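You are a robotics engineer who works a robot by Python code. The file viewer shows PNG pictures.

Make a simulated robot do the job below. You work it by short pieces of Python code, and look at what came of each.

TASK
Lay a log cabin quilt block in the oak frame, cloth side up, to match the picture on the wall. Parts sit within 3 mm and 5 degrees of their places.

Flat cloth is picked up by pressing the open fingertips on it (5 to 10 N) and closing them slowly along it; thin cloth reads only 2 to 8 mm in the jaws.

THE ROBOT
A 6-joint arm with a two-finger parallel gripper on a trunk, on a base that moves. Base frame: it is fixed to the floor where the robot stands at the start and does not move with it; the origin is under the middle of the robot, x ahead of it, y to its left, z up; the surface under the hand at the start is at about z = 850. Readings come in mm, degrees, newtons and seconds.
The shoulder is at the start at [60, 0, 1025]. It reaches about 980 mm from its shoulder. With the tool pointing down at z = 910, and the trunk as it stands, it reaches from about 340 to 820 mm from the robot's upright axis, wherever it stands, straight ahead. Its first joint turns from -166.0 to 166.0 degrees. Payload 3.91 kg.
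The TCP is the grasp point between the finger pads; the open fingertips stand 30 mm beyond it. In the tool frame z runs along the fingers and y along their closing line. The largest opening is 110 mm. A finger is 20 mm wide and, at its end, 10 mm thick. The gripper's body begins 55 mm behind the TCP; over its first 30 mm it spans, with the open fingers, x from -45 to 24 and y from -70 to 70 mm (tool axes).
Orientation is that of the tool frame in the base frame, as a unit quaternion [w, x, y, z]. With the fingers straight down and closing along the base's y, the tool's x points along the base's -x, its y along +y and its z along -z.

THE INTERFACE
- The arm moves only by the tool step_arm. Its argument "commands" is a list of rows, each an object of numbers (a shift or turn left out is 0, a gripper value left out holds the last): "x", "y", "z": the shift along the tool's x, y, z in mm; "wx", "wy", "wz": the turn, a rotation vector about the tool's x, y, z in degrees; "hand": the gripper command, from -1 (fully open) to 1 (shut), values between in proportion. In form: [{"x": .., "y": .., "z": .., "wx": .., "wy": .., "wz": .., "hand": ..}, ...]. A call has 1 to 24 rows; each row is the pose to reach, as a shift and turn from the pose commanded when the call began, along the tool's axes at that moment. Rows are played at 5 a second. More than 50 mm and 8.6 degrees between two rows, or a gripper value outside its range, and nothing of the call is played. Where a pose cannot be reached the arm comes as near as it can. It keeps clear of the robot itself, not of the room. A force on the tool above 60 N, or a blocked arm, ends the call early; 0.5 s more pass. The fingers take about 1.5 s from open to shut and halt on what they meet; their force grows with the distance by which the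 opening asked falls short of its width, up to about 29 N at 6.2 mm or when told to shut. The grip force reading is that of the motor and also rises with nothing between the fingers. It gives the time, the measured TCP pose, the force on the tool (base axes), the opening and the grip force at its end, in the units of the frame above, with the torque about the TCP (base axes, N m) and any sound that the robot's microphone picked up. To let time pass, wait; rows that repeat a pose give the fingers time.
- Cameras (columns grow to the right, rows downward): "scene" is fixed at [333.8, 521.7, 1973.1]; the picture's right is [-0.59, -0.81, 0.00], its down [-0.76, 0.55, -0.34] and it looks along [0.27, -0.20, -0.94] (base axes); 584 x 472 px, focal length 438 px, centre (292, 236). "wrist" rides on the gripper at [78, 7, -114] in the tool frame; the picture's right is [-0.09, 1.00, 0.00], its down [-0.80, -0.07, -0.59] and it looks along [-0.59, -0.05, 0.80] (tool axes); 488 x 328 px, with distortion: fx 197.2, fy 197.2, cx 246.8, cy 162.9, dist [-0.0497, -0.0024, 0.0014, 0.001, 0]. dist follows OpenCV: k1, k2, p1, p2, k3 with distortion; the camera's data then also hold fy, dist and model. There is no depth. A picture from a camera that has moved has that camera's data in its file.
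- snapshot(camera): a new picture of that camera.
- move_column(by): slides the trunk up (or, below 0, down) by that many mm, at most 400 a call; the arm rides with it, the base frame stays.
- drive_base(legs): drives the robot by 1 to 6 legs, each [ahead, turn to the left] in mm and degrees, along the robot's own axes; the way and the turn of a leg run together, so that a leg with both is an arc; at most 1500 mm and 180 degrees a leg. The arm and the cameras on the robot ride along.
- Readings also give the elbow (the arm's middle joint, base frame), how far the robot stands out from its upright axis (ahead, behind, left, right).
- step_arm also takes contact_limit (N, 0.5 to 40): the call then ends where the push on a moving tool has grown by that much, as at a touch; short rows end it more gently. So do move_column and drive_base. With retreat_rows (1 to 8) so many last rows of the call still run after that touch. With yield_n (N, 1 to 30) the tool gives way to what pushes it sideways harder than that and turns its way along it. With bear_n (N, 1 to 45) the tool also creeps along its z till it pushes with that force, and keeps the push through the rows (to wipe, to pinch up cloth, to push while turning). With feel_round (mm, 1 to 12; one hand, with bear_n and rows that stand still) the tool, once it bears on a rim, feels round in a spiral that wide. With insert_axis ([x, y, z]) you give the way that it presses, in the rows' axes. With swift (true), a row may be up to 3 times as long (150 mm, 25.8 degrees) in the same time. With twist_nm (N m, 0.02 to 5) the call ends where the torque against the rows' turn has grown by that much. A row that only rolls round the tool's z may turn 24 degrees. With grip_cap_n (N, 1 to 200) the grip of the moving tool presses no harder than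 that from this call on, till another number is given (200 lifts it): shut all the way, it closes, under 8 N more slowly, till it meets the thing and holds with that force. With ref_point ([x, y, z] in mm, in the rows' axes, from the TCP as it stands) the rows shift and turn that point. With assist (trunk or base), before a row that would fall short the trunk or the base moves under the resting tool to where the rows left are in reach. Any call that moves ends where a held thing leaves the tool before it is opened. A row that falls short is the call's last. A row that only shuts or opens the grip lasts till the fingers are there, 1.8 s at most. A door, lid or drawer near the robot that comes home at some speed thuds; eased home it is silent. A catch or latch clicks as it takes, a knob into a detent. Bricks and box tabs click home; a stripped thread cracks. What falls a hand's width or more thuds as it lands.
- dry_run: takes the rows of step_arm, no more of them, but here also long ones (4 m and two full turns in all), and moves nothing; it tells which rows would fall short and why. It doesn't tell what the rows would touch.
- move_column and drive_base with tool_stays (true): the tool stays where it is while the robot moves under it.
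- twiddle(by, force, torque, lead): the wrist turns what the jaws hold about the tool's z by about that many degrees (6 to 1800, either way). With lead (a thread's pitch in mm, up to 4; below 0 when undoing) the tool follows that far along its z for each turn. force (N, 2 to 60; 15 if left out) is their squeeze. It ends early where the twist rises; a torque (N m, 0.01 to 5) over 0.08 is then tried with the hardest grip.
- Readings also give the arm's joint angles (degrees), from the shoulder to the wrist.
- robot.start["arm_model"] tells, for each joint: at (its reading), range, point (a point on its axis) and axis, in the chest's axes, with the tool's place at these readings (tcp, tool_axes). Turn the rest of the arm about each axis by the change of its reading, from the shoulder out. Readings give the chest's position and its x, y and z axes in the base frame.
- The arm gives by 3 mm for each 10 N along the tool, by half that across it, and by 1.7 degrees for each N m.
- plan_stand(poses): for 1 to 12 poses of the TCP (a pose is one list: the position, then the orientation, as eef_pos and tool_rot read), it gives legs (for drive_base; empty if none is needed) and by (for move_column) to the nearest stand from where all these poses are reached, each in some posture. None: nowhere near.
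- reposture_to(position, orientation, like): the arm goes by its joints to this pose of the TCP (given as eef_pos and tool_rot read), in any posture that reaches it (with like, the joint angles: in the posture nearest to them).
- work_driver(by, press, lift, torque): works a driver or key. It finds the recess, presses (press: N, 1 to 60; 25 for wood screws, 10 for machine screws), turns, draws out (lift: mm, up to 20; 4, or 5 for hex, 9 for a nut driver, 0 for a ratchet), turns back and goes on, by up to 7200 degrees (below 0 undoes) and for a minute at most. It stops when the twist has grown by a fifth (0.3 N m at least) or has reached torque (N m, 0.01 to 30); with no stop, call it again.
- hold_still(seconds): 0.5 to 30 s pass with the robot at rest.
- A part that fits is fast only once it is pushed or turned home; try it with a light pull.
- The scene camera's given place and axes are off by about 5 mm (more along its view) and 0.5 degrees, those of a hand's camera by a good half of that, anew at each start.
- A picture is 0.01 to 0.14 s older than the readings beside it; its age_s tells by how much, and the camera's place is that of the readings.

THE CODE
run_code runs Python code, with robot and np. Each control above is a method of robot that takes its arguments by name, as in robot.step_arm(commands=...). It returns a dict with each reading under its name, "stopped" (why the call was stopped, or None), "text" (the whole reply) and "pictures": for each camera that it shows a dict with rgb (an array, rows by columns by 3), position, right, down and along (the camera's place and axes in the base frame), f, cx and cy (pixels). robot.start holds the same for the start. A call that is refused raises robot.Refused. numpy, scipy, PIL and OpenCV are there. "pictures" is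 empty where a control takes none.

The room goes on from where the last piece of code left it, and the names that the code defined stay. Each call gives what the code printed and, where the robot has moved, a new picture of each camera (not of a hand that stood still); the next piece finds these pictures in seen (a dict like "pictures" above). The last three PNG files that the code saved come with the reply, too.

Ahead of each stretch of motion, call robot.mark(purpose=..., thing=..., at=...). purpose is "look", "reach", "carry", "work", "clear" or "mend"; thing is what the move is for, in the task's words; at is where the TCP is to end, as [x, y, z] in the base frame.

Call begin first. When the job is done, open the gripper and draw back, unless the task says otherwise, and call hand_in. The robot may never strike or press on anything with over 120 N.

Request:
begin()

```text
The code runs in /workdir/runs/start0.
time_s: 0.0
eef_pos: [414.7, 167.7, 1117.3]
tool_rot: [-0.001, 0.0, 1.0, 0.0]
contact_force: [0.4, 0.8, 0.2]
torque: [-0.01, -0.02, -0.02]
finger_gap: 109.9
grip_force: 0.1
joint angles: [-25.1, -0.3, 0.0, 112.1, 0.0, 68.2, 25.1]
elbow: [93.3, 16.1, 1425.0]
trunk travel left (down, up): [-450.0, 160.0]
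robot x, y, heading: [0.5, -0.9, -0.1]
stands out: [468.0, 260.0, 263.0, 263.0]
chest position: [0.8, -0.2, 1024.8]
chest axes: [[1.0, 0.0, -0.0001], [0.0, 1.0, 0.0], [0.0001, 0.0, 1.0]]
at 0 s; pictures: scene, wrist
```

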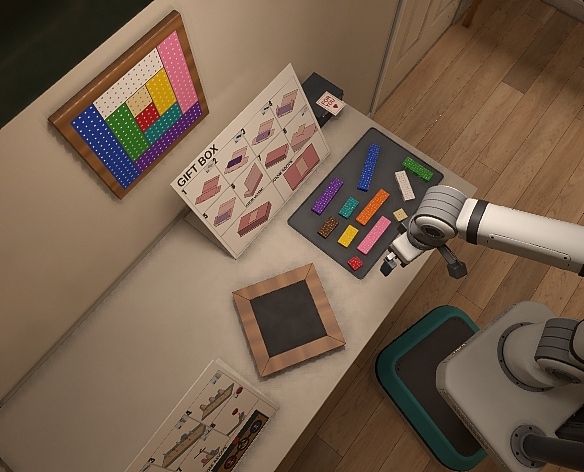

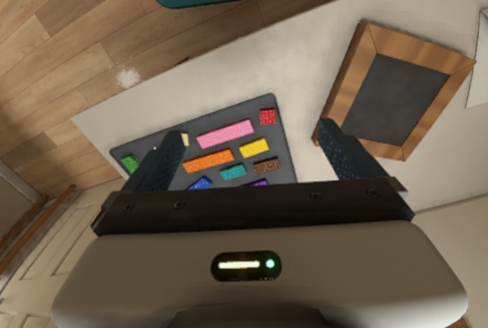

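```python
from PIL import Image
import cv2, json
S=robot.start
print({k:v for k,v in S.items() if k not in('pictures',)})
P=S['pictures']
for k,p in P.items():
    print(k,{a:b for a,b in p.items() if a!='rgb'})
def crop(img,box,s,name):
    im=Image.fromarray(img).crop(box); im=im.resize((int(im.width*s),int(im.height*s)),Image.BICUBIC); im.save(name)
sc=P['scene']['rgb']
crop(sc,(40,0,220,210),5,'a.png')
crop(sc,(280,115,460,290),6,'b.png')
crop(P['wrist']['rgb'],(100,0,488,200),3.5,'c.png')
```

```text
{'stopped': None, 'text': 'time_s: 0.0\neef_pos: [414.7, 167.7, 1117.3]\ntool_rot: [-0.001, 0.0, 1.0, 0.0]\ncontact_force: [0.4, 0.8, 0.2]\ntorque: [-0.01, -0.02, -0.02]\nfinger_gap: 109.9\ngrip_force: 0.1\njoint angles: [-25.1, -0.3, 0.0, 112.1, 0.0, 68.2, 25.1]\nelbow: [93.3, 16.1, 1425.0]\ntrunk travel left (down, up): [-450.0, 160.0]\nrobot x, y, heading: [0.5, -0.9, -0.1]\nstands out: [468.0, 260.0, 263.0, 263.0]\nchest position: [0.8, -0.2, 1024.8]\nchest axes: [[1.0, 0.0, -0.0001], [0.0, 1.0, 0.0], [0.0001, 0.0, 1.0]]', 'time_s': 0.0, 'eef_pos': [414.7, 167.7, 1117.3], 'tool_rot': [-0.001, 0.0, 1.0, 0.0], 'contact_force': [0.4, 0.8, 0.2], 'torque': [-0.01, -0.02, -0.02], 'finger_gap': 109.9, 'grip_force': 0.1, 'joint angles': [-25.1, -0.3, 0.0, 112.1, 0.0, 68.2, 25.1], 'elbow': [93.3, 16.1, 1425.0], 'trunk travel left (down, up)': [-450.0, 160.0], 'robot x, y, heading': [0.5, -0.9, -0.1], 'stands out': [468.0, 260.0, 263.0, 263.0], 'chest position': [0.8, -0.2, 1024.8], 'chest axes': [[1.0, 0.0, -0.0001], [0.0, 1.0, 0.0], [0.0001, 0.0, 1.0]], 'arm_model': {'at': [-25.13, -0.33, 0.0, 112.1, 0.0, 68.22, 25.14], 'range': [[-164.0, 164.0], [-84.0, 118.0], [0.0, 0.0], [2.0, 147.0], [-164.0, 164.0], [-115.0, 115.0], [-172.0, 172.0]], 'point': [[60.0, 0.0, -159.8], [59.9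, 0.0, 0.2], [59.3, -0.3, 120.2], [92.1, 15.0, 400.4], [204.3, 67.7, 391.6], [415.8, 166.9, 298.2], [415.9, 166.9, 228.2]], 'axis': [[0.0001, 0.0, -1.0], [-0.4247, 0.9053, 0.0], [0.0, 0.0, 0.0], [-0.4247, 0.9053, 0.0], [0.8407, 0.3944, -0.3709], [-0.4247, 0.9053, 0.0], [0.0001, 0.0, -1.0]], 'slides': [False, False, False, False, False, False, False], 'tcp': [415.9, 166.9, 93.2], 'tool_axes': [[-1.0, 0.0, -0.0001], [0.0, 1.0, 0.0], [0.0001, 0.0, -1.0]]}}
scene {'position': array([ 333.8,  521.7, 1973.1]), 'right': array([-0.5895, -0.8078,  0.    ]), 'down': array([-0.7599,  0.5545, -0.3391]), 'along': array([ 0.2739, -0.1999, -0.9408]), 'f': 438.4, 'cx': 292.0, 'cy': 236.0, 'age_s': 0.112}
wrist {'position': array([ 337.6,  173.2, 1232. ]), 'right': array([0.0884, 0.9961, 0.0011]), 'down': array([ 0.8008, -0.0717,  0.5946]), 'along': array([ 0.5924, -0.0517, -0.804 ]), 'f': 197.2, 'cx': 246.8, 'cy': 162.9, 'fy': 197.2, 'dist': array([-0.0497, -0.0024,  0.0014,  0.001 ,  0.    ]), 'model': 'radial', 'age_s': 0.022}
at 0 s; pictures: a.png, b.png, c.png
```

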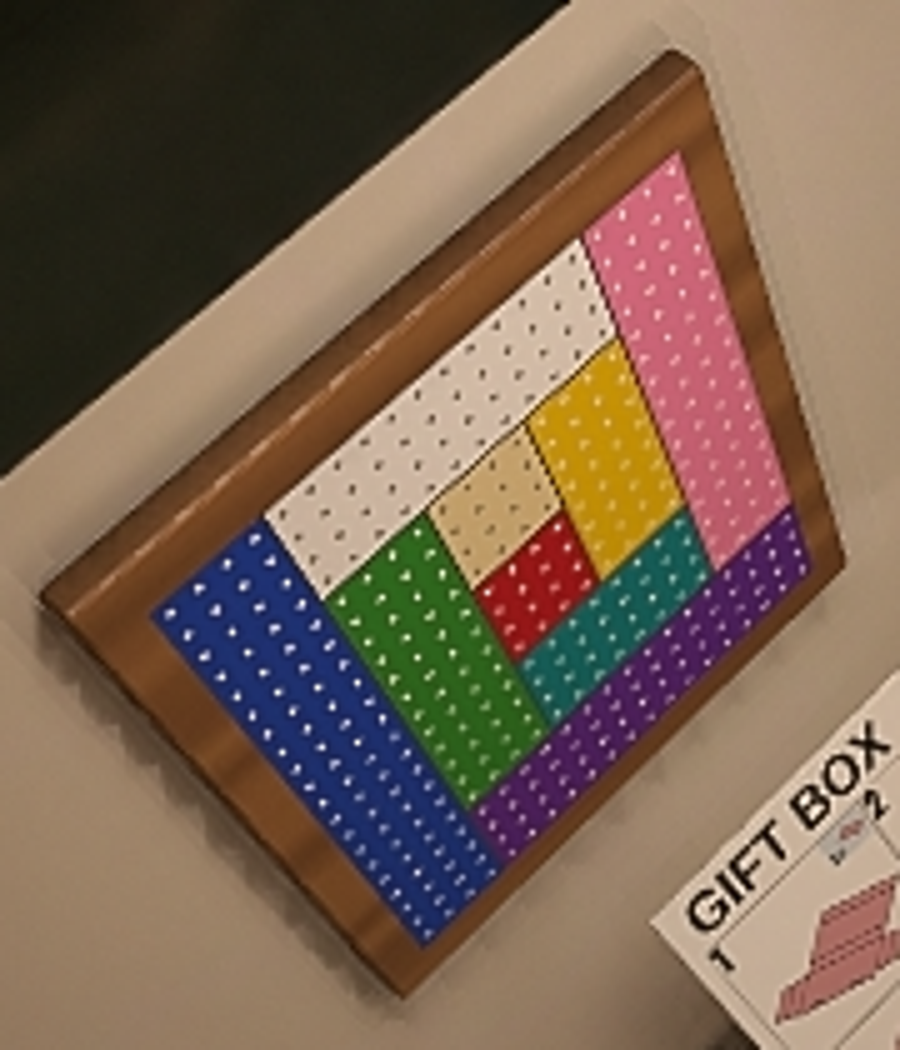

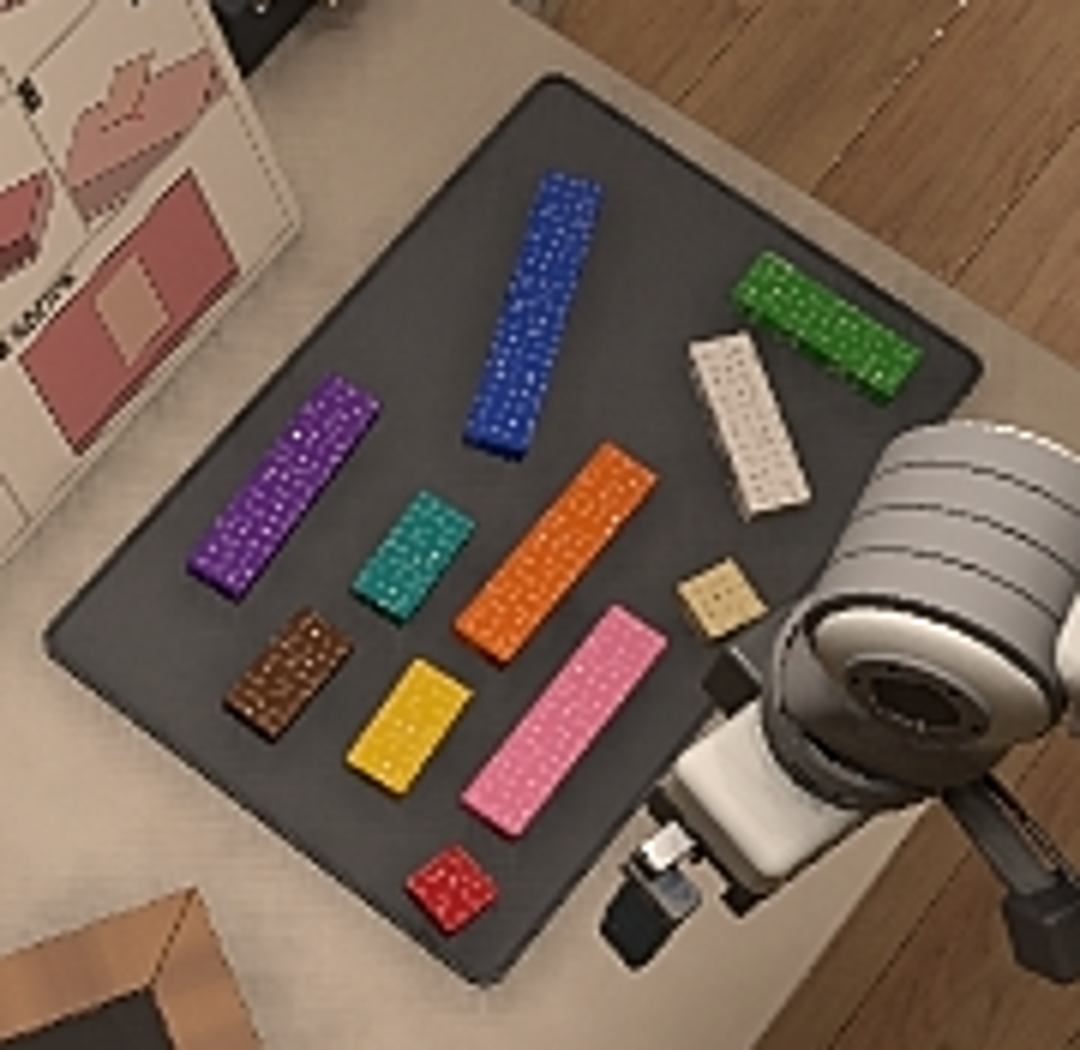

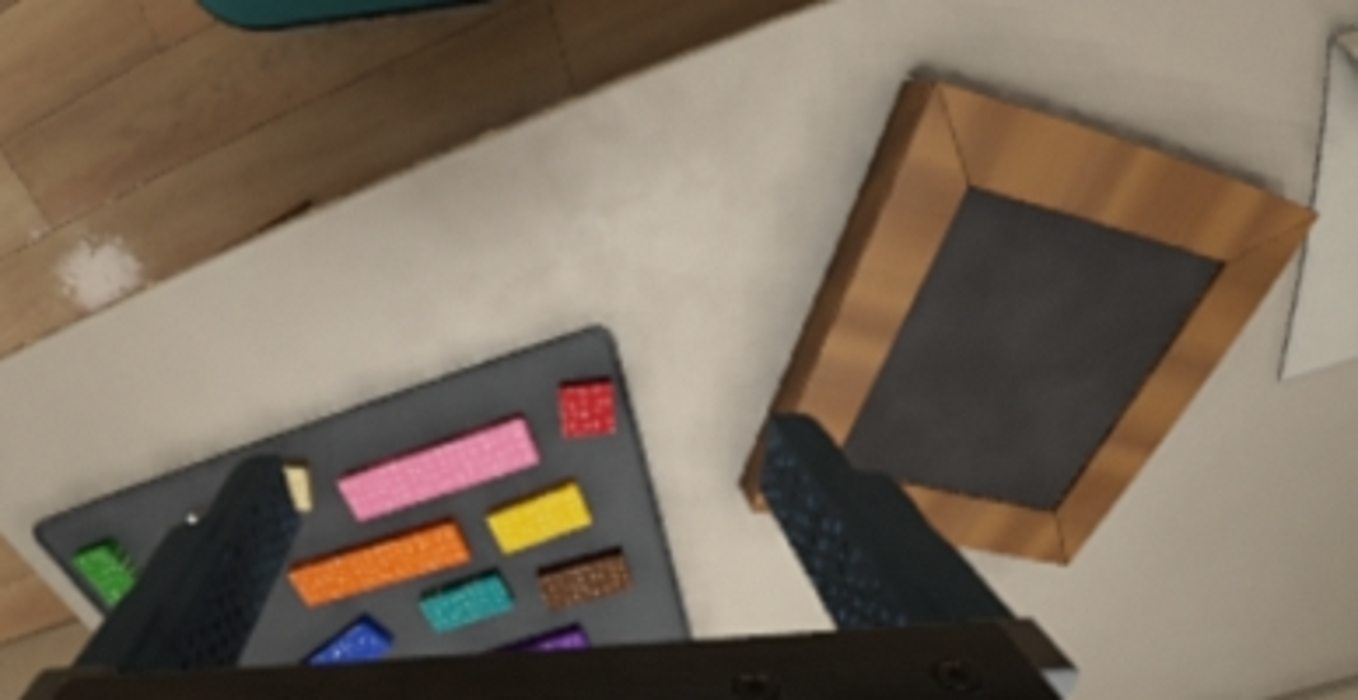

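```python
from scipy.spatial.transform import Rotation as Rot
def proj(p,X):
    X=np.asarray(X,float); d=X-p['position']
    x=d@p['right']/(d@p['along']); y=d@p['down']/(d@p['along'])
    if 'dist' in p:
        k1,k2,p1,p2,k3=p['dist']; r2=x*x+y*y; c=1+k1*r2+k2*r2*r2
        x,y=x*c+2*p1*x*y+p2*(r2+2*x*x), y*c+p1*(r2+2*y*y)+2*p2*x*y
    return np.stack([p['f']*x+p['cx'],p.get('fy',p['f'])*y+p['cy']],-1)
def ray(p,uv):
    uv=np.asarray(uv,float).reshape(-1,2)
    K=np.array([[p['f'],0,p['cx']],[0,p.get('fy',p['f']),p['cy']],[0,0,1]])
    n=cv2.undistortPointsIter(uv.reshape(-1,1,2),K,np.array(p.get('dist',np.zeros(5)),float),None,None,(3,50,1e-9)).reshape(-1,2)
    return n[:,:1]*p['right']+n[:,1:]*p['down']+p['along']
def hit(p,uv,z):
    d=ray(p,uv); t=(z-p['position'][2])/d[:,2]
    return p['position']+d*t[:,None]
def ortho(p,x0,x1,y0,y1,z,s,name=None,grid=50):
    # up = +x, left = +y
    H=int((x1-x0)*s);W=int((y1-y0)*s)
    xs=x1-(np.arange(H)+.5)/s; ys=y1-(np.arange(W)+.5)/s
    X,Y=np.meshgrid(xs,ys,indexing='ij')
    uv=proj(p,np.stack([X,Y,np.full_like(X,z)],-1)).astype(np.float32)
    im=cv2.remap(p['rgb'],uv[...,0]-OFF,uv[...,1]-OFF,cv2.INTER_CUBIC)
    if name:
        o=im.copy()
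        if grid:
          for x in range(int(np.ceil(x0/grid))*grid,int(x1),grid):
            r=int((x1-x)*s); cv2.line(o,(0,r),(12,r),(0,255,255),1); cv2.putText(o,str(x),(14,r+4),0,.4,(0,255,255),1)
            for y in range(int(np.ceil(y0/grid))*grid,int(y1),grid):
                cv2.drawMarker(o,(int((y1-y)*s),r),(0,255,255),cv2.MARKER_CROSS,5,1)
          for y in range(int(np.ceil(y0/grid))*grid,int(y1),grid):
            c=int((y1-y)*s); cv2.putText(o,str(y),(c-12,12),0,.4,(0,255,255),1)
        Image.fromarray(o).save(name)
    return im
OFF=0.0
ortho(P['scene'],300,900,-250,700,855,1.4,'a.png');
ortho(P['wrist'],300,900,-250,700,855,1.4,'b.png');
crop(sc,(220,250,360,390),7,'c.png')
```

```text
at 0 s; pictures: a.png, b.png, c.png
```

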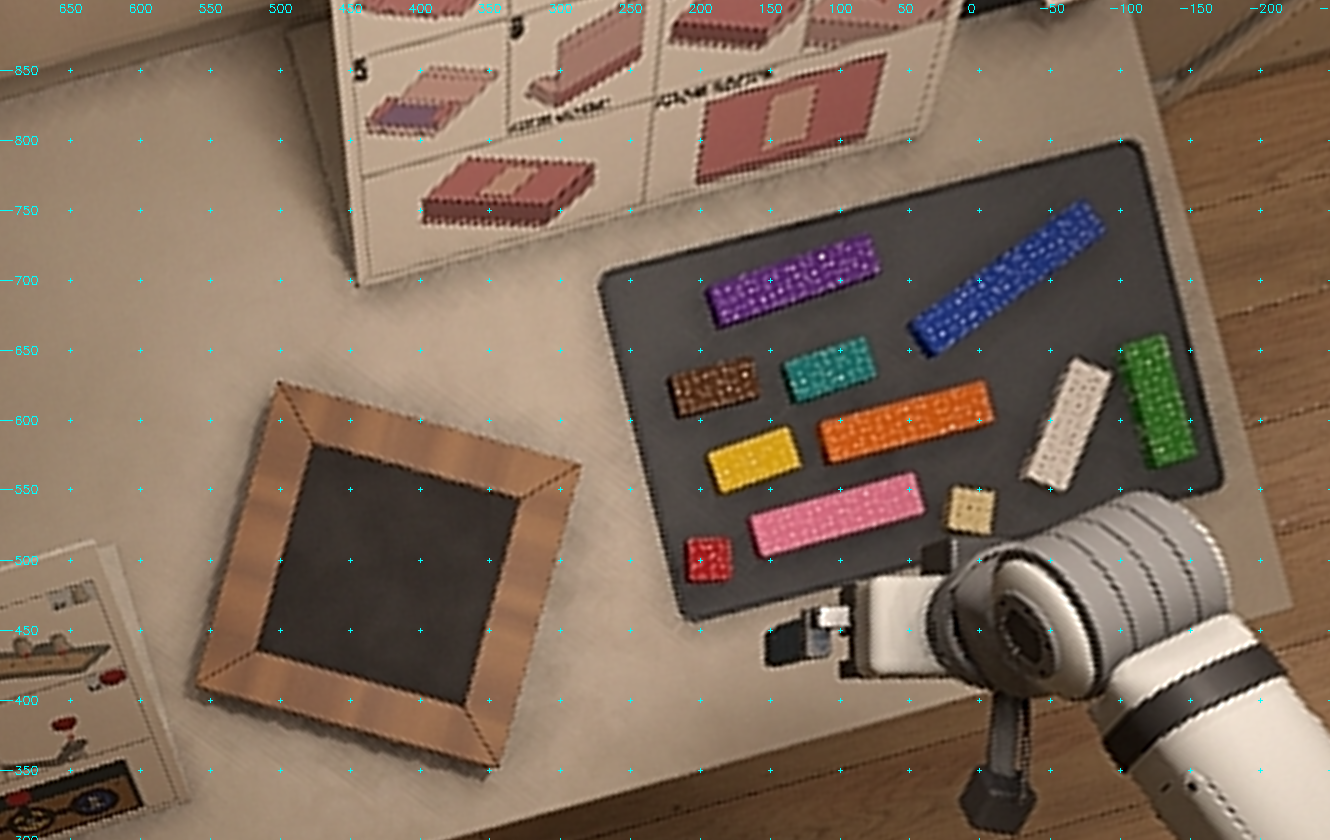

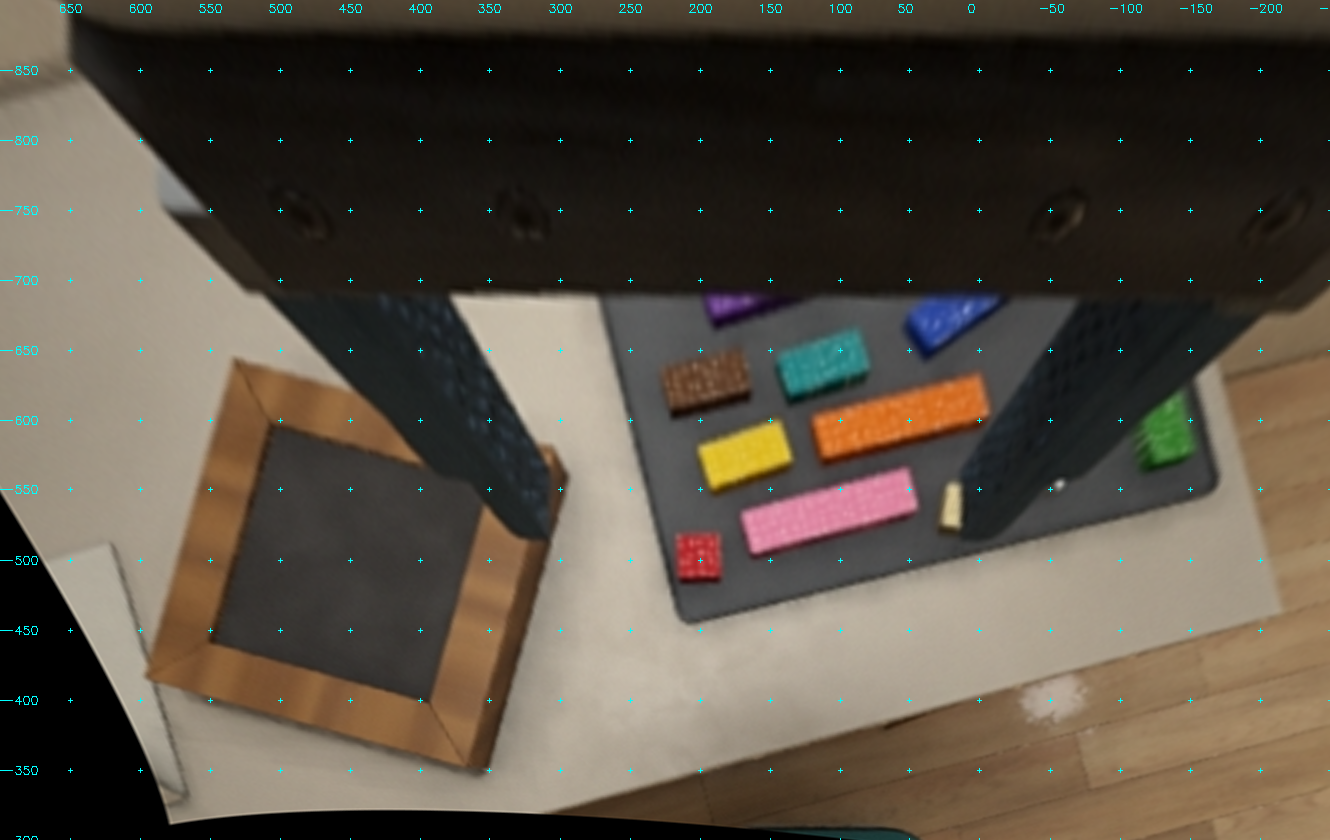

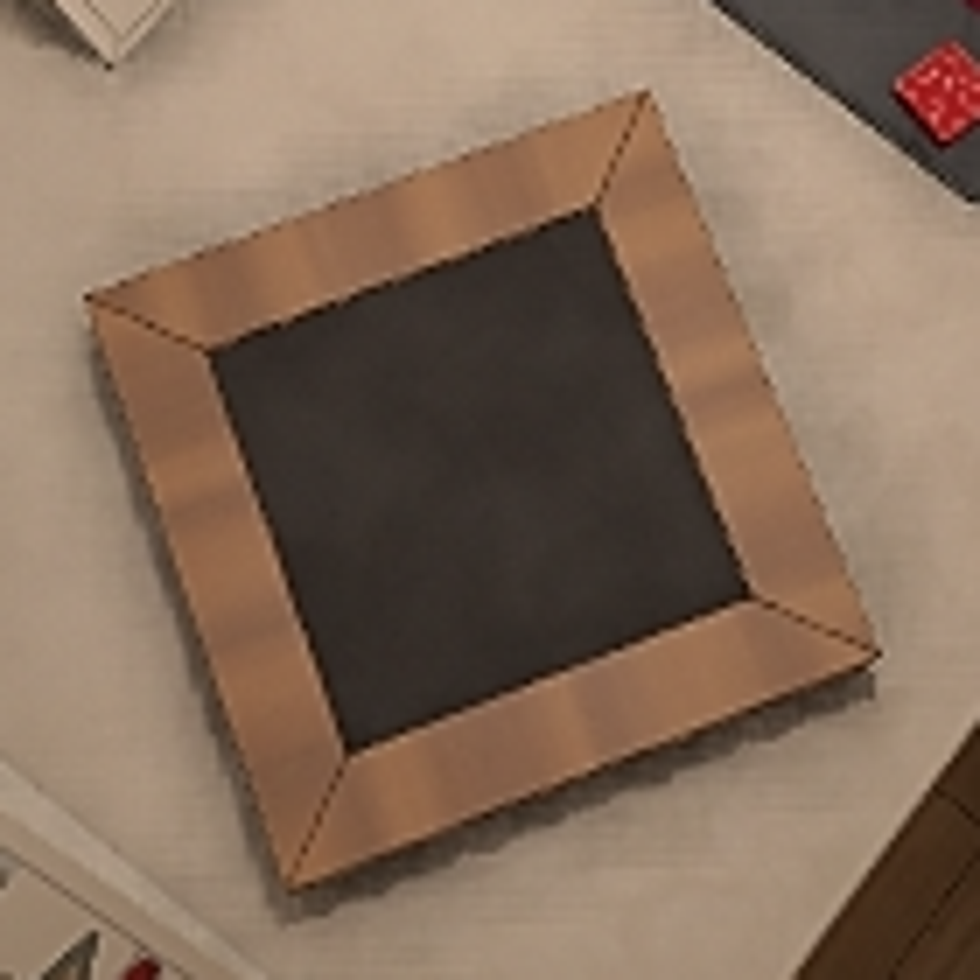

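```python
OFF=0.5
def tri(obs):
    A=np.zeros((3,3));b=np.zeros(3)
    for p,uv in obs:
        d=ray(p,uv)[0]; d/=np.linalg.norm(d); M=np.eye(3)-np.outer(d,d); A+=M;b+=M@p['position']
    X=np.linalg.solve(A,b)
    return X,[np.round(proj(p,X)-uv,2) for p,uv in obs]
s=lambda X,Y:np.array([220+X/7,250+Y/7]); w=lambda X,Y:np.array([100+X/3.5,Y/3.5])
for a,b in [((882,655),(938,82)),((290,889),(1317,213)),((85,297),(1067,563)),((752,596),(970,186)),((346,756),(1226,262)),((209,353),(1057,511))]:
    print(tri([(P['scene'],s(*a)),(P['wrist'],w(*b))]))
s2=lambda X,Y:np.array([280+X/6,115+Y/6])
print('pink',tri([(P['scene'],s2(517,836)),(P['wrist'],w(524,418))]), tri([(P['scene'],s2(461,798)),(P['wrist'],w(540,460))]))
print('yellow',tri([(P['scene'],s2(346,760)),(P['wrist'],w(593,522))]))
crop(P['wrist']['rgb'],(190,90,300,190),10,'a.png')
crop(P['wrist']['rgb'],(305,10,485,170),7,'b.png')
# wall picture rectified
src=np.float32([[262-112*1.0,520+95],[680,152],[808,570],[425,947]])
src=np.float32([[150,615],[680,152],[808,570],[425,947]])/5+np.float32([40,0])-0.5
Hm=cv2.getPerspectiveTransform(src,np.float32([[100,100],[600,100],[600,600],[100,600]]))
Image.fromarray(cv2.warpPerspective(sc,Hm,(700,700),flags=cv2.INTER_CUBIC)).save('c.png')
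```

```text
(array([350.50070332, 349.24976252, 892.27120044]), [array([-0.25, -0.37]), array([ 0.17, -0.81])])
(array([407.68985165, 557.446841  , 889.83594531]), [array([-0.19, -0.42]), array([ 0.29, -0.61])])
(array([616.27687066, 501.73535917, 888.36057396]), [array([0.02, 0.11]), array([-0.08,  0.11])])
(array([392.20670825, 373.14288704, 892.4621778 ]), [array([-0.12, -0.23]), array([ 0.14, -0.42])])
(array([431.56727624, 517.39597077, 889.31759226]), [array([-0.1 , -0.25]), array([ 0.19, -0.36])])
(array([572.90432966, 477.133888  , 891.67767752]), [array([ 0.  , -0.06]), array([ 0.05, -0.06])])
pink (array([495.64432446, 164.20279073, 879.98918316]), [array([-0.07,  0.62]), array([-0.5 ,  0.68])]) (array([524.5846407 , 171.24097453, 874.84464422]), [array([-0.1 ,  0.56]), array([-0.46,  0.57])])
yellow (array([568.40238228, 201.08675172, 876.17582949]), [array([-0.07,  0.35]), array([-0.28,  0.32])])
at 0 s; pictures: a.png, b.png, c.png
```

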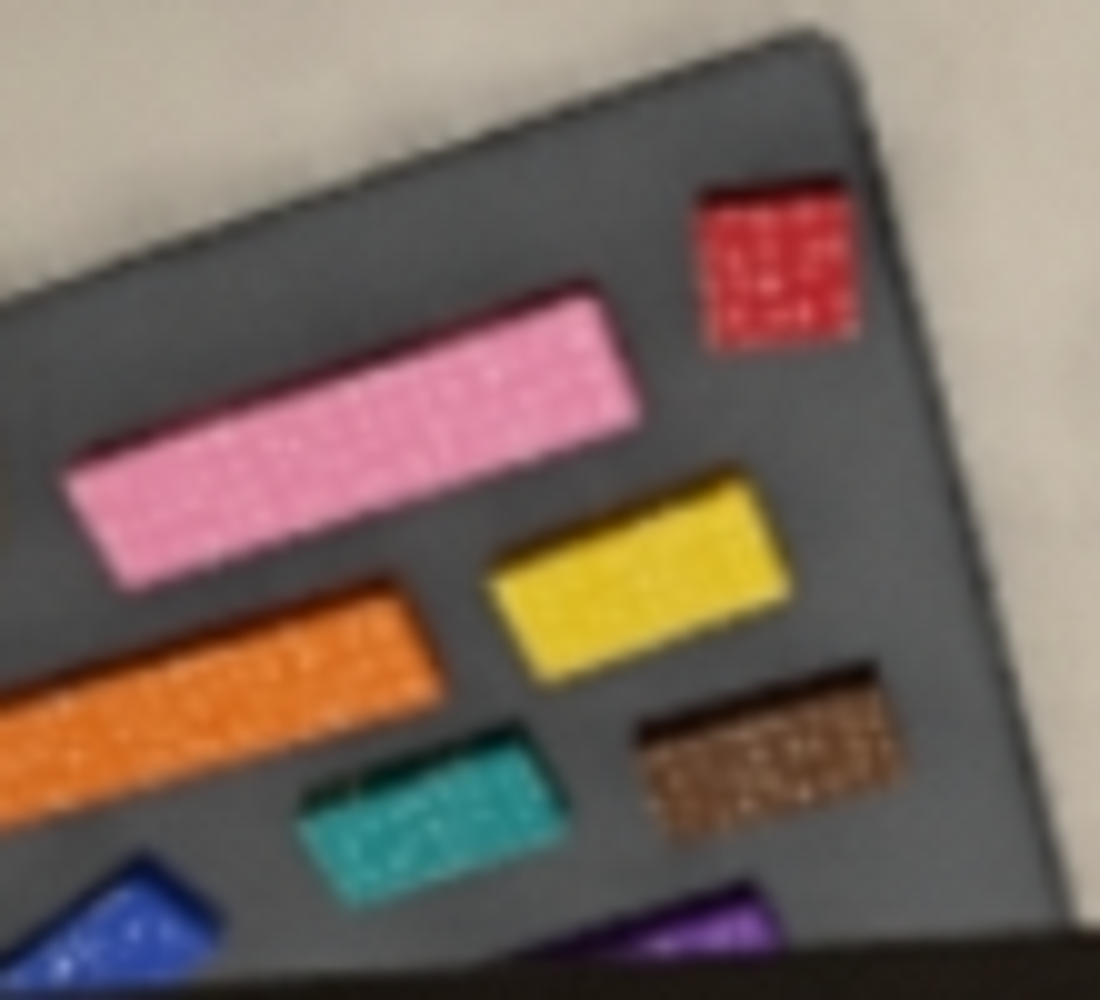

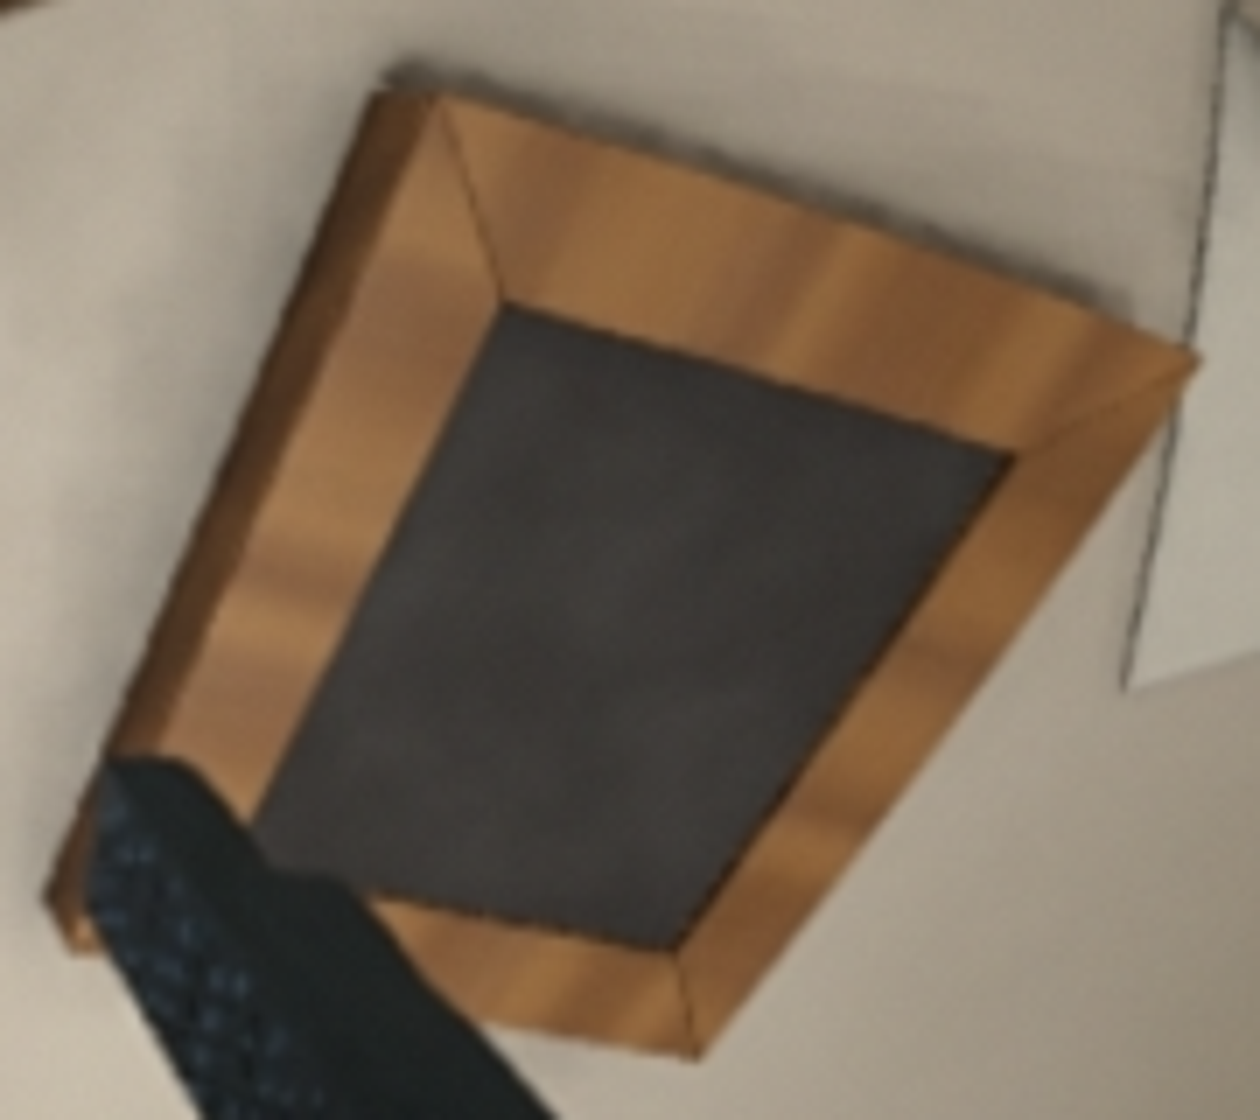

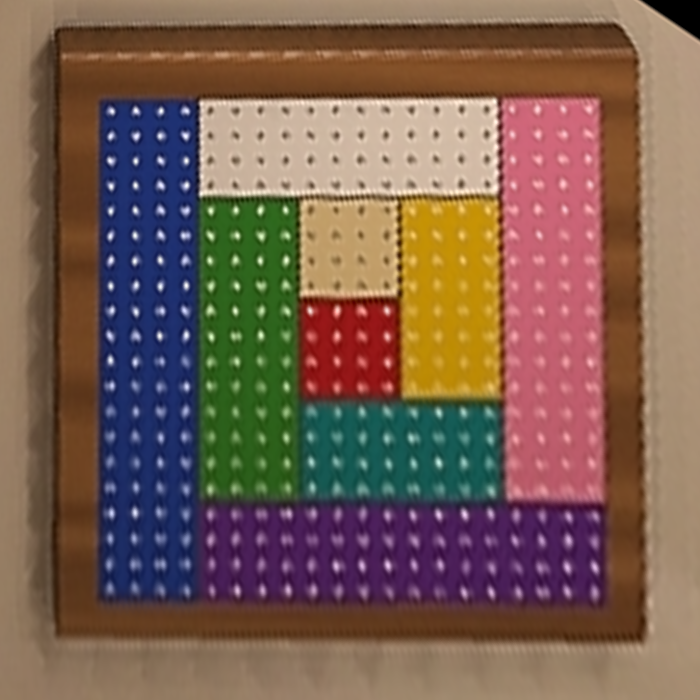

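```python
import pickle
def Rdown(psi):
    return Rot.from_euler('z',psi,degrees=True).as_matrix()@np.diag([-1.,1,-1])
def q2R(q): return Rot.from_quat([q[1],q[2],q[3],q[0]]).as_matrix()
def yawof(R): return np.degrees(np.arctan2(-R[1,0],-R[0,0]))
CMD={'p':np.array(S['eef_pos'],float),'R':Rdown(0),'gap':110.}
VIEWS=[dict(tag='start',pic=P['wrist'],r=S,cmd=dict(CMD))]
LOG=[]
def g2h(g): return float(np.clip(1-g/55,-1,1))
def rows_of(poses):
    rows=[]
    for p,psi,g in poses:
        d=CMD['R'].T@(np.asarray(p,float)-CMD['p']); R=Rdown(psi) if np.isscalar(psi) else psi
        w=Rot.from_matrix(CMD['R'].T@R).as_rotvec(degrees=True)
        r=dict(x=d[0],y=d[1],z=d[2],wx=w[0],wy=w[1],wz=w[2])
        if g is not None: r['hand']=g2h(g)
        rows.append({k:float(v) for k,v in r.items()})
    return rows
def play(poses,tag=None,**kw):
    r=robot.step_arm(commands=rows_of(poses),**kw)
    p,psi,g=poses[-1]
    CMD['p']=np.array(p,float); CMD['R']=Rdown(psi) if np.isscalar(psi) else psi
    if g is not None: CMD['gap']=g
    R=q2R(r['tool_rot'])
    print(tag,'t',r['time_s'],'stop',r['stopped'],'pos',r['eef_pos'],'err',np.round(np.array(r['eef_pos'])-CMD['p'],1),'rot err',np.round(Rot.from_matrix(R@CMD['R'].T).as_rotvec(degrees=True),2),'F',r['contact_force'],'gap',r['finger_gap'],'grip',r['grip_force'],{k:v for k,v in r.items() if 'sound' in k or 'mean' in k})
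    LOG.append((tag,{k:v for k,v in r.items() if k!='pictures'},dict(CMD)))
    return r
def look(tag):
    r=robot.snapshot(camera='wrist')
    VIEWS.append(dict(tag=tag,pic=r['pictures']['wrist'],r=LOG[-1][1],cmd=dict(CMD),snap={k:v for k,v in r.items() if k!='pictures'}))
    return VIEWS[-1]
def line(p1,psi1,g1=None,n=None,v=40):
    p0=CMD['p'];psi0=yawof(CMD['R']);g0=CMD['gap'];p1=np.array(p1,float)
    n=n or int(max(2,np.ceil(1.5*np.linalg.norm(p1-p0)/v),np.ceil(1.5*abs(psi1-psi0)/8)))
    out=[]
    for i in range(1,n+1):
        t=i/n;s=t*t*(3-2*t)
        out.append((p0+(p1-p0)*s,psi0+(psi1-psi0)*s,g1))
    return out
pts={'blue':[(545,170),(603,183),(527,452),(467,436)],'purple':[(333,373),(380,403),(238,592),(190,563)],'teal':[(425,490),(474,520),(402,618),(354,587)],
'brown':[(305,608),(353,642),(272,735),(226,702)],'orange':[(610,441),(657,476),(502,662),(455,626)],'yellow':[(420,657),(473,690),(402,795),(346,760)],
'pink':[(617,603),(667,638),(517,836),(461,798)],'red':[(458,846),(499,890),(450,932),(407,886)],'tan':[(730,557),(768,607),(715,640),(677,590)],
'white':[(688,344),(747,331),(812,497),(750,516)],'green':[(766,250),(923,350),(888,392),(733,292)]}
NL=dict(blue=5,purple=4,teal=2,brown=2,orange=4,yellow=2,pink=4,red=1,tan=1,white=3,green=3)
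PART={}
for k,v in pts.items():
    X=hit(P['scene'],[s2(*a) for a in v],872)[:,:2]; e1=(X[1]-X[0]+X[2]-X[3])/2; e2=(X[2]-X[1]+X[3]-X[0])/2
    L,Wd=(e1,e2) if np.linalg.norm(e1)>np.linalg.norm(e2) else (e2,e1)
    a=(np.degrees(np.arctan2(L[1],L[0]))+90)%180-90
    PART[k]=np.array([*X.mean(0),a]); print(k,PART[k].round(1),np.linalg.norm(L).round(1),np.linalg.norm(Wd).round(1))
b=PART['blue']
robot.mark(purpose='reach',thing='blue strip',at=[float(b[0]),float(b[1]),897])
r=play(line([590,62,1050],-33,None),'in1'); v=look('in1')
print(v['snap']); print({a:b for a,b in v['pic'].items() if a!='rgb'})
crop(v['pic']['rgb'],(0,0,488,220),3,'a.png')
```

```text
blue [694.8 -13.  -53.6] 149.2 28.4
purple [692.9 137.6 -71.5] 117.7 26.1
teal [630.1 112.6 -71.8] 59.5 26.2
brown [618.  193.7 -75.7] 58.2 26.2
orange [592.9  58.8 -75.8] 119.7 26.9
yellow [565.9 165.8 -71.1] 60.0 28.5
pink [527.8 107.4 -74.6] 119.0 28.4
red [495.8 197.9 -86.8] 29.3 26.7
tan [530.3  13.6  86.4] 30.1 28.8
white [590.7 -54.9 -22. ] 89.7 30.0
green [ 608.7 -119.3   16.1] 86.5 28.7
in1 t 2.2 stop None pos [593.3, 61.5, 1049.2] err [ 3.3 -0.5 -0.8] rot err [-0.22  0.07  0.12] F [1.0, 0.1, -0.4] gap 109.9 grip 0.1 {}
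{'stopped': None, 'text': 'taken', 'taken': ''}
{'position': array([ 531.4,  109.9, 1163. ]), 'right': array([ 0.6145,  0.7889, -0.0042]), 'down': array([ 0.6344, -0.4909,  0.597 ]), 'along': array([ 0.4689, -0.3695, -0.8022]), 'f': 197.2, 'cx': 246.8, 'cy': 162.9, 'fy': 197.2, 'dist': array([-0.0497, -0.0024,  0.0014,  0.001 ,  0.    ]), 'model': 'radial', 'age_s': 0.044}
at 2 s; pictures: scene, wrist, a.png
```

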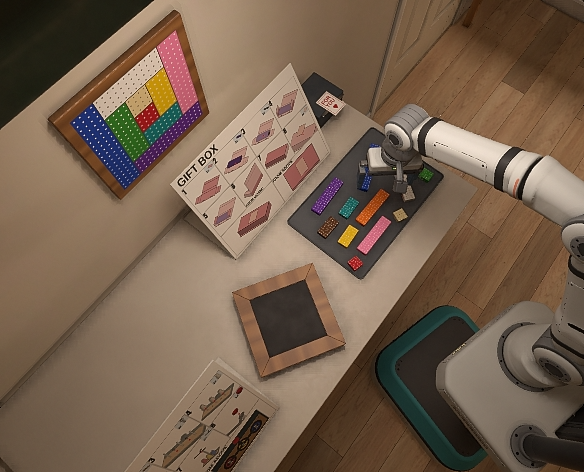

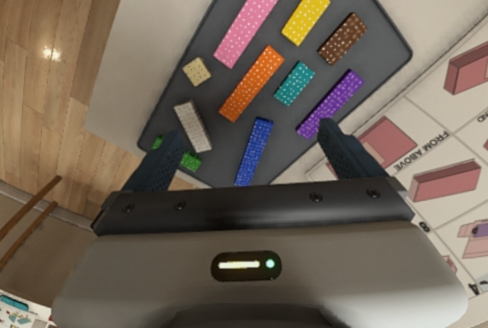

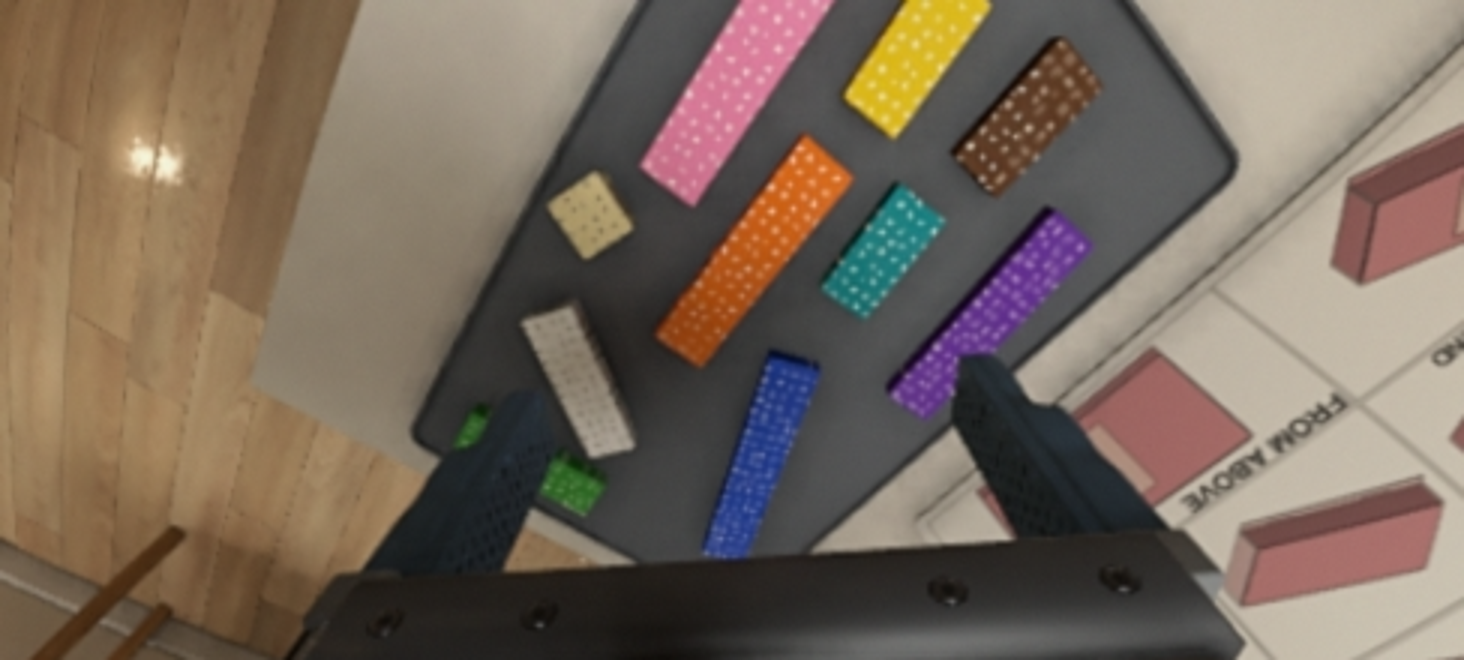

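```python
print({a:b for a,b in seen['wrist'].items() if a in('position','right','along')})
print(r['text'])
r=play(line([682,3,955],-53.6,48),'in2'); v=look('in2')
print({a:b for a,b in v['pic'].items() if a in('position','right','along')})
for v in VIEWS:
    R=q2R(v['r']['tool_rot']); print(R.T@(v['pic']['position']-v['r']['eef_pos']), R.T@v['pic']['right'],R.T@v['pic']['along'])
crop(v['pic']['rgb'],(90,0,400,220),4.5,'a.png')
```

```text
{'position': array([ 531.4,  109.9, 1163. ]), 'right': array([ 0.6145,  0.7889, -0.0042]), 'along': array([ 0.4689, -0.3695, -0.8022])}
time_s: 2.2
eef_pos: [593.3, 61.5, 1049.2]
tool_rot: [0.0, 0.283, 0.959, -0.002]
contact_force: [1.0, 0.1, -0.4]
torque: [0.0, 0.0, -0.01]
finger_gap: 109.9
grip_force: 0.1
joint angles: [-6.7, 22.2, 0.0, 93.4, -0.3, 64.4, 39.7]
elbow: [247.3, 20.6, 1381.5]
joints allow a turn about the tool's z of: [130.0, -210.0]
trunk travel left (down, up): [-450.0, 160.0]
robot x, y, heading: [0.5, -0.9, -0.1]
stands out: [643.0, 260.0, 263.0, 263.0]
chest position: [0.9, -0.3, 1024.9]
chest axes: [[1.0, 0.0, -0.0002], [0.0, 1.0, 0.0001], [0.0002, -0.0001, 1.0]]
in2 t 3.9 stop None pos [681.8, 3.2, 954.9] err [-0.2  0.2 -0.1] rot err [-0.15  0.21  0.11] F [0.4, -0.6, 0.7] gap 48.1 grip 0.0 {}
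{'position': array([ 642.6,   69.5, 1069.5]), 'right': array([ 0.852 ,  0.5234, -0.003 ]), 'along': array([ 0.3085, -0.5068, -0.8049])}
[  77.32924557    5.5        -114.54557075] [-0.08839762  0.9961     -0.0012768 ] [-0.59400681 -0.0517      0.80281359]
[  78.13105802    6.60206587 -113.91470712] [-8.77366295e-02  9.96139125e-01  4.77290668e-04] [-0.59347498 -0.05264632  0.80308039]
[  76.60961324    7.42788708 -114.63543803] [-0.08624436  0.99620297 -0.00145403] [-0.59087579 -0.0499812   0.80513985]
at 4 s; pictures: scene, wrist, a.png
```

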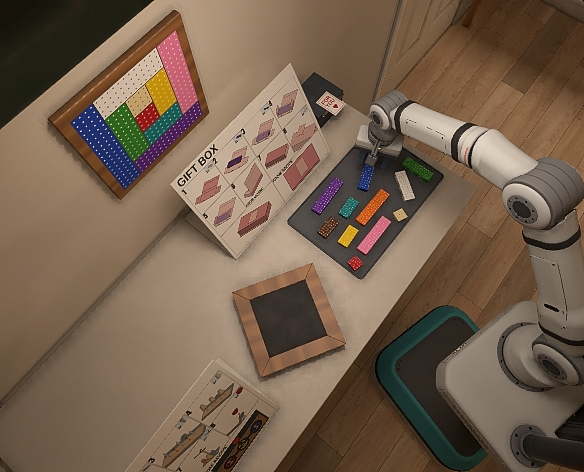

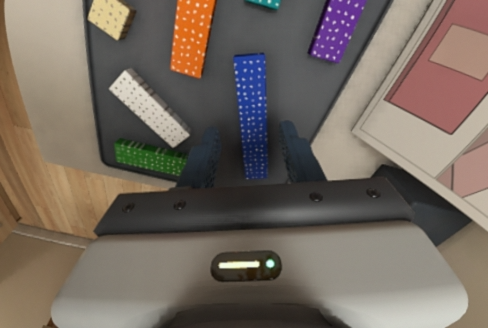

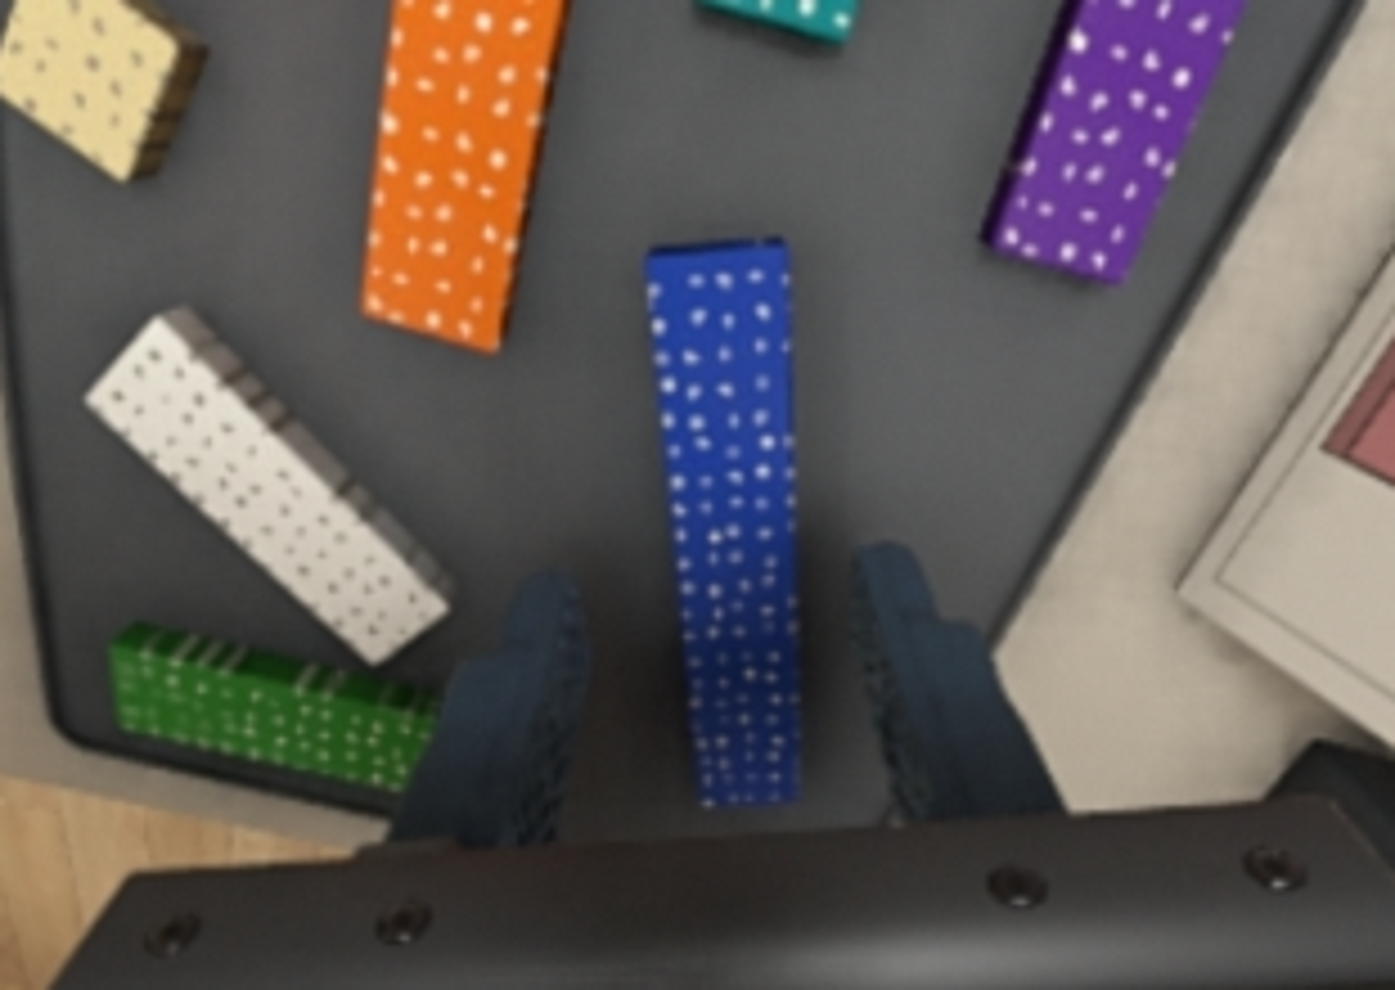

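```python
from scipy.optimize import least_squares
from scipy.ndimage import map_coordinates
Rc0=np.mean([q2R(v['r']['tool_rot']).T@np.stack([v['pic'][k] for k in('right','down','along')],1) for v in VIEWS],0)
Rc0=Rot.from_matrix(Rc0).as_matrix(); tc0=np.array([77.6,6.8,-114.3])
def camR(p): return Rot.from_matrix(np.stack([p[k] for k in('right','down','along')],1)).as_matrix()
def mkcam(p,pos,R):
    q={k:v for k,v in p.items()}; q.update(position=pos,right=R[:,0],down=R[:,1],along=R[:,2]); return q
def tool_from_pic(p):
    R=camR(p)@Rc0.T; return p['position']-R@tc0,R
def rect(x,y,a,L,W):
    c,s_=np.cos(np.radians(a)),np.sin(np.radians(a))
    return np.array([x,y])+np.array([[L/2,W/2],[-L/2,W/2],[-L/2,-W/2],[L/2,-W/2]])@np.array([[c,s_],[-s_,c]])
def gripmask(gap,margin=3):
    m=np.zeros((328,488),np.uint8)
    cv2.fillPoly(m,[np.int32([[108,190],[398,174],[420,215],[475,300],[475,328],[48,328],[48,295],[88,230]])],1)
    cv2.fillPoly(m,[np.int32([[375,165],[395,165],[400,180],[375,180]])],1) if gap>100 else None
    c=mkcam(P['wrist'],tc0,Rc0)
    for sg in(-1,1):
        for (z0,z1,t,wd) in((30,5,10,10),(8,-55,22,11)):
            B=np.array([[x,sg*(gap/2+y),z] for x in(-wd,wd) for y in(0,t) for z in(z0,z1)])
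            cv2.fillConvexPoly(m,cv2.convexHull(np.int32(np.round(proj(c,B)-.5))),1)
    return cv2.dilate(m,np.ones((2*margin+1,2*margin+1),np.uint8))
def measure(cam,A,B,mask=None,half=2.0,search=2.5,chunk=10,minc=18,skip=2.0):
    # edge A-B (3D); returns list of (t, uv on edge, normal, contrast)
    img=cam['rgb'].astype(np.float32)
    if min((A-cam['position'])@cam['along'],(B-cam['position'])@cam['along'])<20: return []
    ts=np.linspace(0,1,200); X=A+(B-A)*ts[:,None]; d=X-cam['position']
    if np.max(np.hypot(d@cam['right'],d@cam['down'])/(d@cam['along']))>2.2: return []
    U=proj(cam,X); sl=np.r_[0,np.cumsum(np.linalg.norm(np.diff(U,axis=0),axis=1))]
    if sl[-1]<2*skip+3: return []
    n=max(1,int(round((sl[-1]-2*skip)/chunk))); bd=np.linspace(skip,sl[-1]-skip,n+1); out=[]
    offs=np.arange(-(half+search),half+search+.01,.25)
    for a,b in zip(bd[:-1],bd[1:]):
        tt=np.interp(np.linspace(a,b,max(4,int((b-a)*1.5))),sl,ts); u=proj(cam,A+(B-A)*tt[:,None])
        tg=u[-1]-u[0]; tg/=np.linalg.norm(tg); nr=np.array([-tg[1],tg[0]])
        Q=u[:,None]+offs[None,:,None]*nr-.5
        if Q[...,0].min()<0 or Q[...,1].min()<0 or Q[...,0].max()>img.shape[1]-1 or Q[...,1].max()>img.shape[0]-1: continue
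        if mask is not None and mask[np.int32(u[:,1]),np.int32(u[:,0])].any(): continue
        pr=np.stack([map_coordinates(img[...,c],[Q[...,1],Q[...,0]],order=1) for c in range(3)],-1)
        pr=np.median(pr,0)
        g=np.linalg.norm(pr[6:]-pr[:-6],axis=1); og=offs[3:-3]
        gg=g*(np.abs(og)<=search)*np.exp(-.5*(og/(1.5*search))**2); i=int(np.argmax(gg))+3; k=int(half*4)
        lo,hi=pr[max(0,i-k)],pr[min(len(pr)-1,i+k)]; dv=hi-lo; C=np.linalg.norm(dv)
        if C<minc: continue
        f=(pr-lo)@dv/C**2; js=[j for j in range(max(0,i-k),min(len(pr)-1,i+k)) if f[j]<.5<=f[j+1]]
        if not js: continue
        j=min(js,key=lambda j:abs(j-i)); o=offs[j]+.25*(.5-f[j])/(f[j+1]-f[j])
        tm=np.interp((a+b)/2,sl,ts); um=proj(cam,A+(B-A)*tm)
        out.append((tm,um+o*nr,nr,C,np.sign(dv.sum())))
    return out
def draw(cam,edges,box,s,name,pts=None):
    im=np.array(Image.fromarray(cam['rgb']).crop(box).resize((int((box[2]-box[0])*s),int((box[3]-box[1])*s)),Image.BICUBIC))
    for A,B in edges:
        X=A+(B-A)*np.linspace(0,1,12)[:,None]; d=X-cam['position']
        if (d@cam['along']).min()<20 or np.max(np.hypot(d@cam['right'],d@cam['down'])/(d@cam['along']))>2.2: continue
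        cv2.polylines(im,[np.int32((proj(cam,X)-box[:2])*s*16)],False,(0,255,255),1,cv2.LINE_AA,4)
    if pts is not None:
        for u in pts: cv2.circle(im,tuple(np.int32((u-box[:2])*s)),2,(255,0,0),-1)
    Image.fromarray(im).save(name)
# first: corner triangulation between wrist views
w1=lambda X,Y:np.array([X/3,Y/3]); w2=lambda X,Y:np.array([90+X/4.5,Y/4.5])
for nm,a,b in [('orange',(655,336),(361,314)),('orange',(700,368),(499,353)),('white',(521,321),(84,399)),('white',(592,459),(372,666)),('purple',(924,420),(1124,285)),('teal',(866,320),(846,42)),('tan',(586,260),(126,183))]:
    print(nm,tri([(VIEWS[1]['pic'],w1(*a)),(VIEWS[2]['pic'],w2(*b))]))
m=gripmask(48,0); im=VIEWS[2]['pic']['rgb'].copy(); im[m>0]=im[m>0]//2+np.uint8([90,0,0]); crop(im,(90,60,400,220),4.5,'a.png')
```

```text
orange (array([598.53774522,  -2.08661149, 864.27408989]), [array([-0.28,  0.23]), array([ 0.29, -0.56])])
orange (array([627.71901828,   4.98371707, 863.21575189]), [array([-0.05,  0.03]), array([ 0.06, -0.11])])
white (array([548.49726183, -51.63426086, 865.49299372]), [array([-0.33,  0.38]), array([ 0.26, -0.74])])
white (array([631.35675463, -83.00575513, 869.63813931]), [array([-0.27,  0.46]), array([ 0.18, -0.79])])
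purple (array([736.23701136,  87.79187034, 859.33567575]), [array([0.69, 0.1 ]), array([-1.3 ,  0.31])])
teal (array([659.65968668,  91.17993184, 863.51051481]), [array([-0.22,  0.03]), array([ 0.37, -0.29])])
tan (array([547.93557275,  -1.5153122 , 865.92580897]), [array([-0.33,  0.27]), array([ 0.31, -0.66])])
at 4 s; pictures: a.png
```

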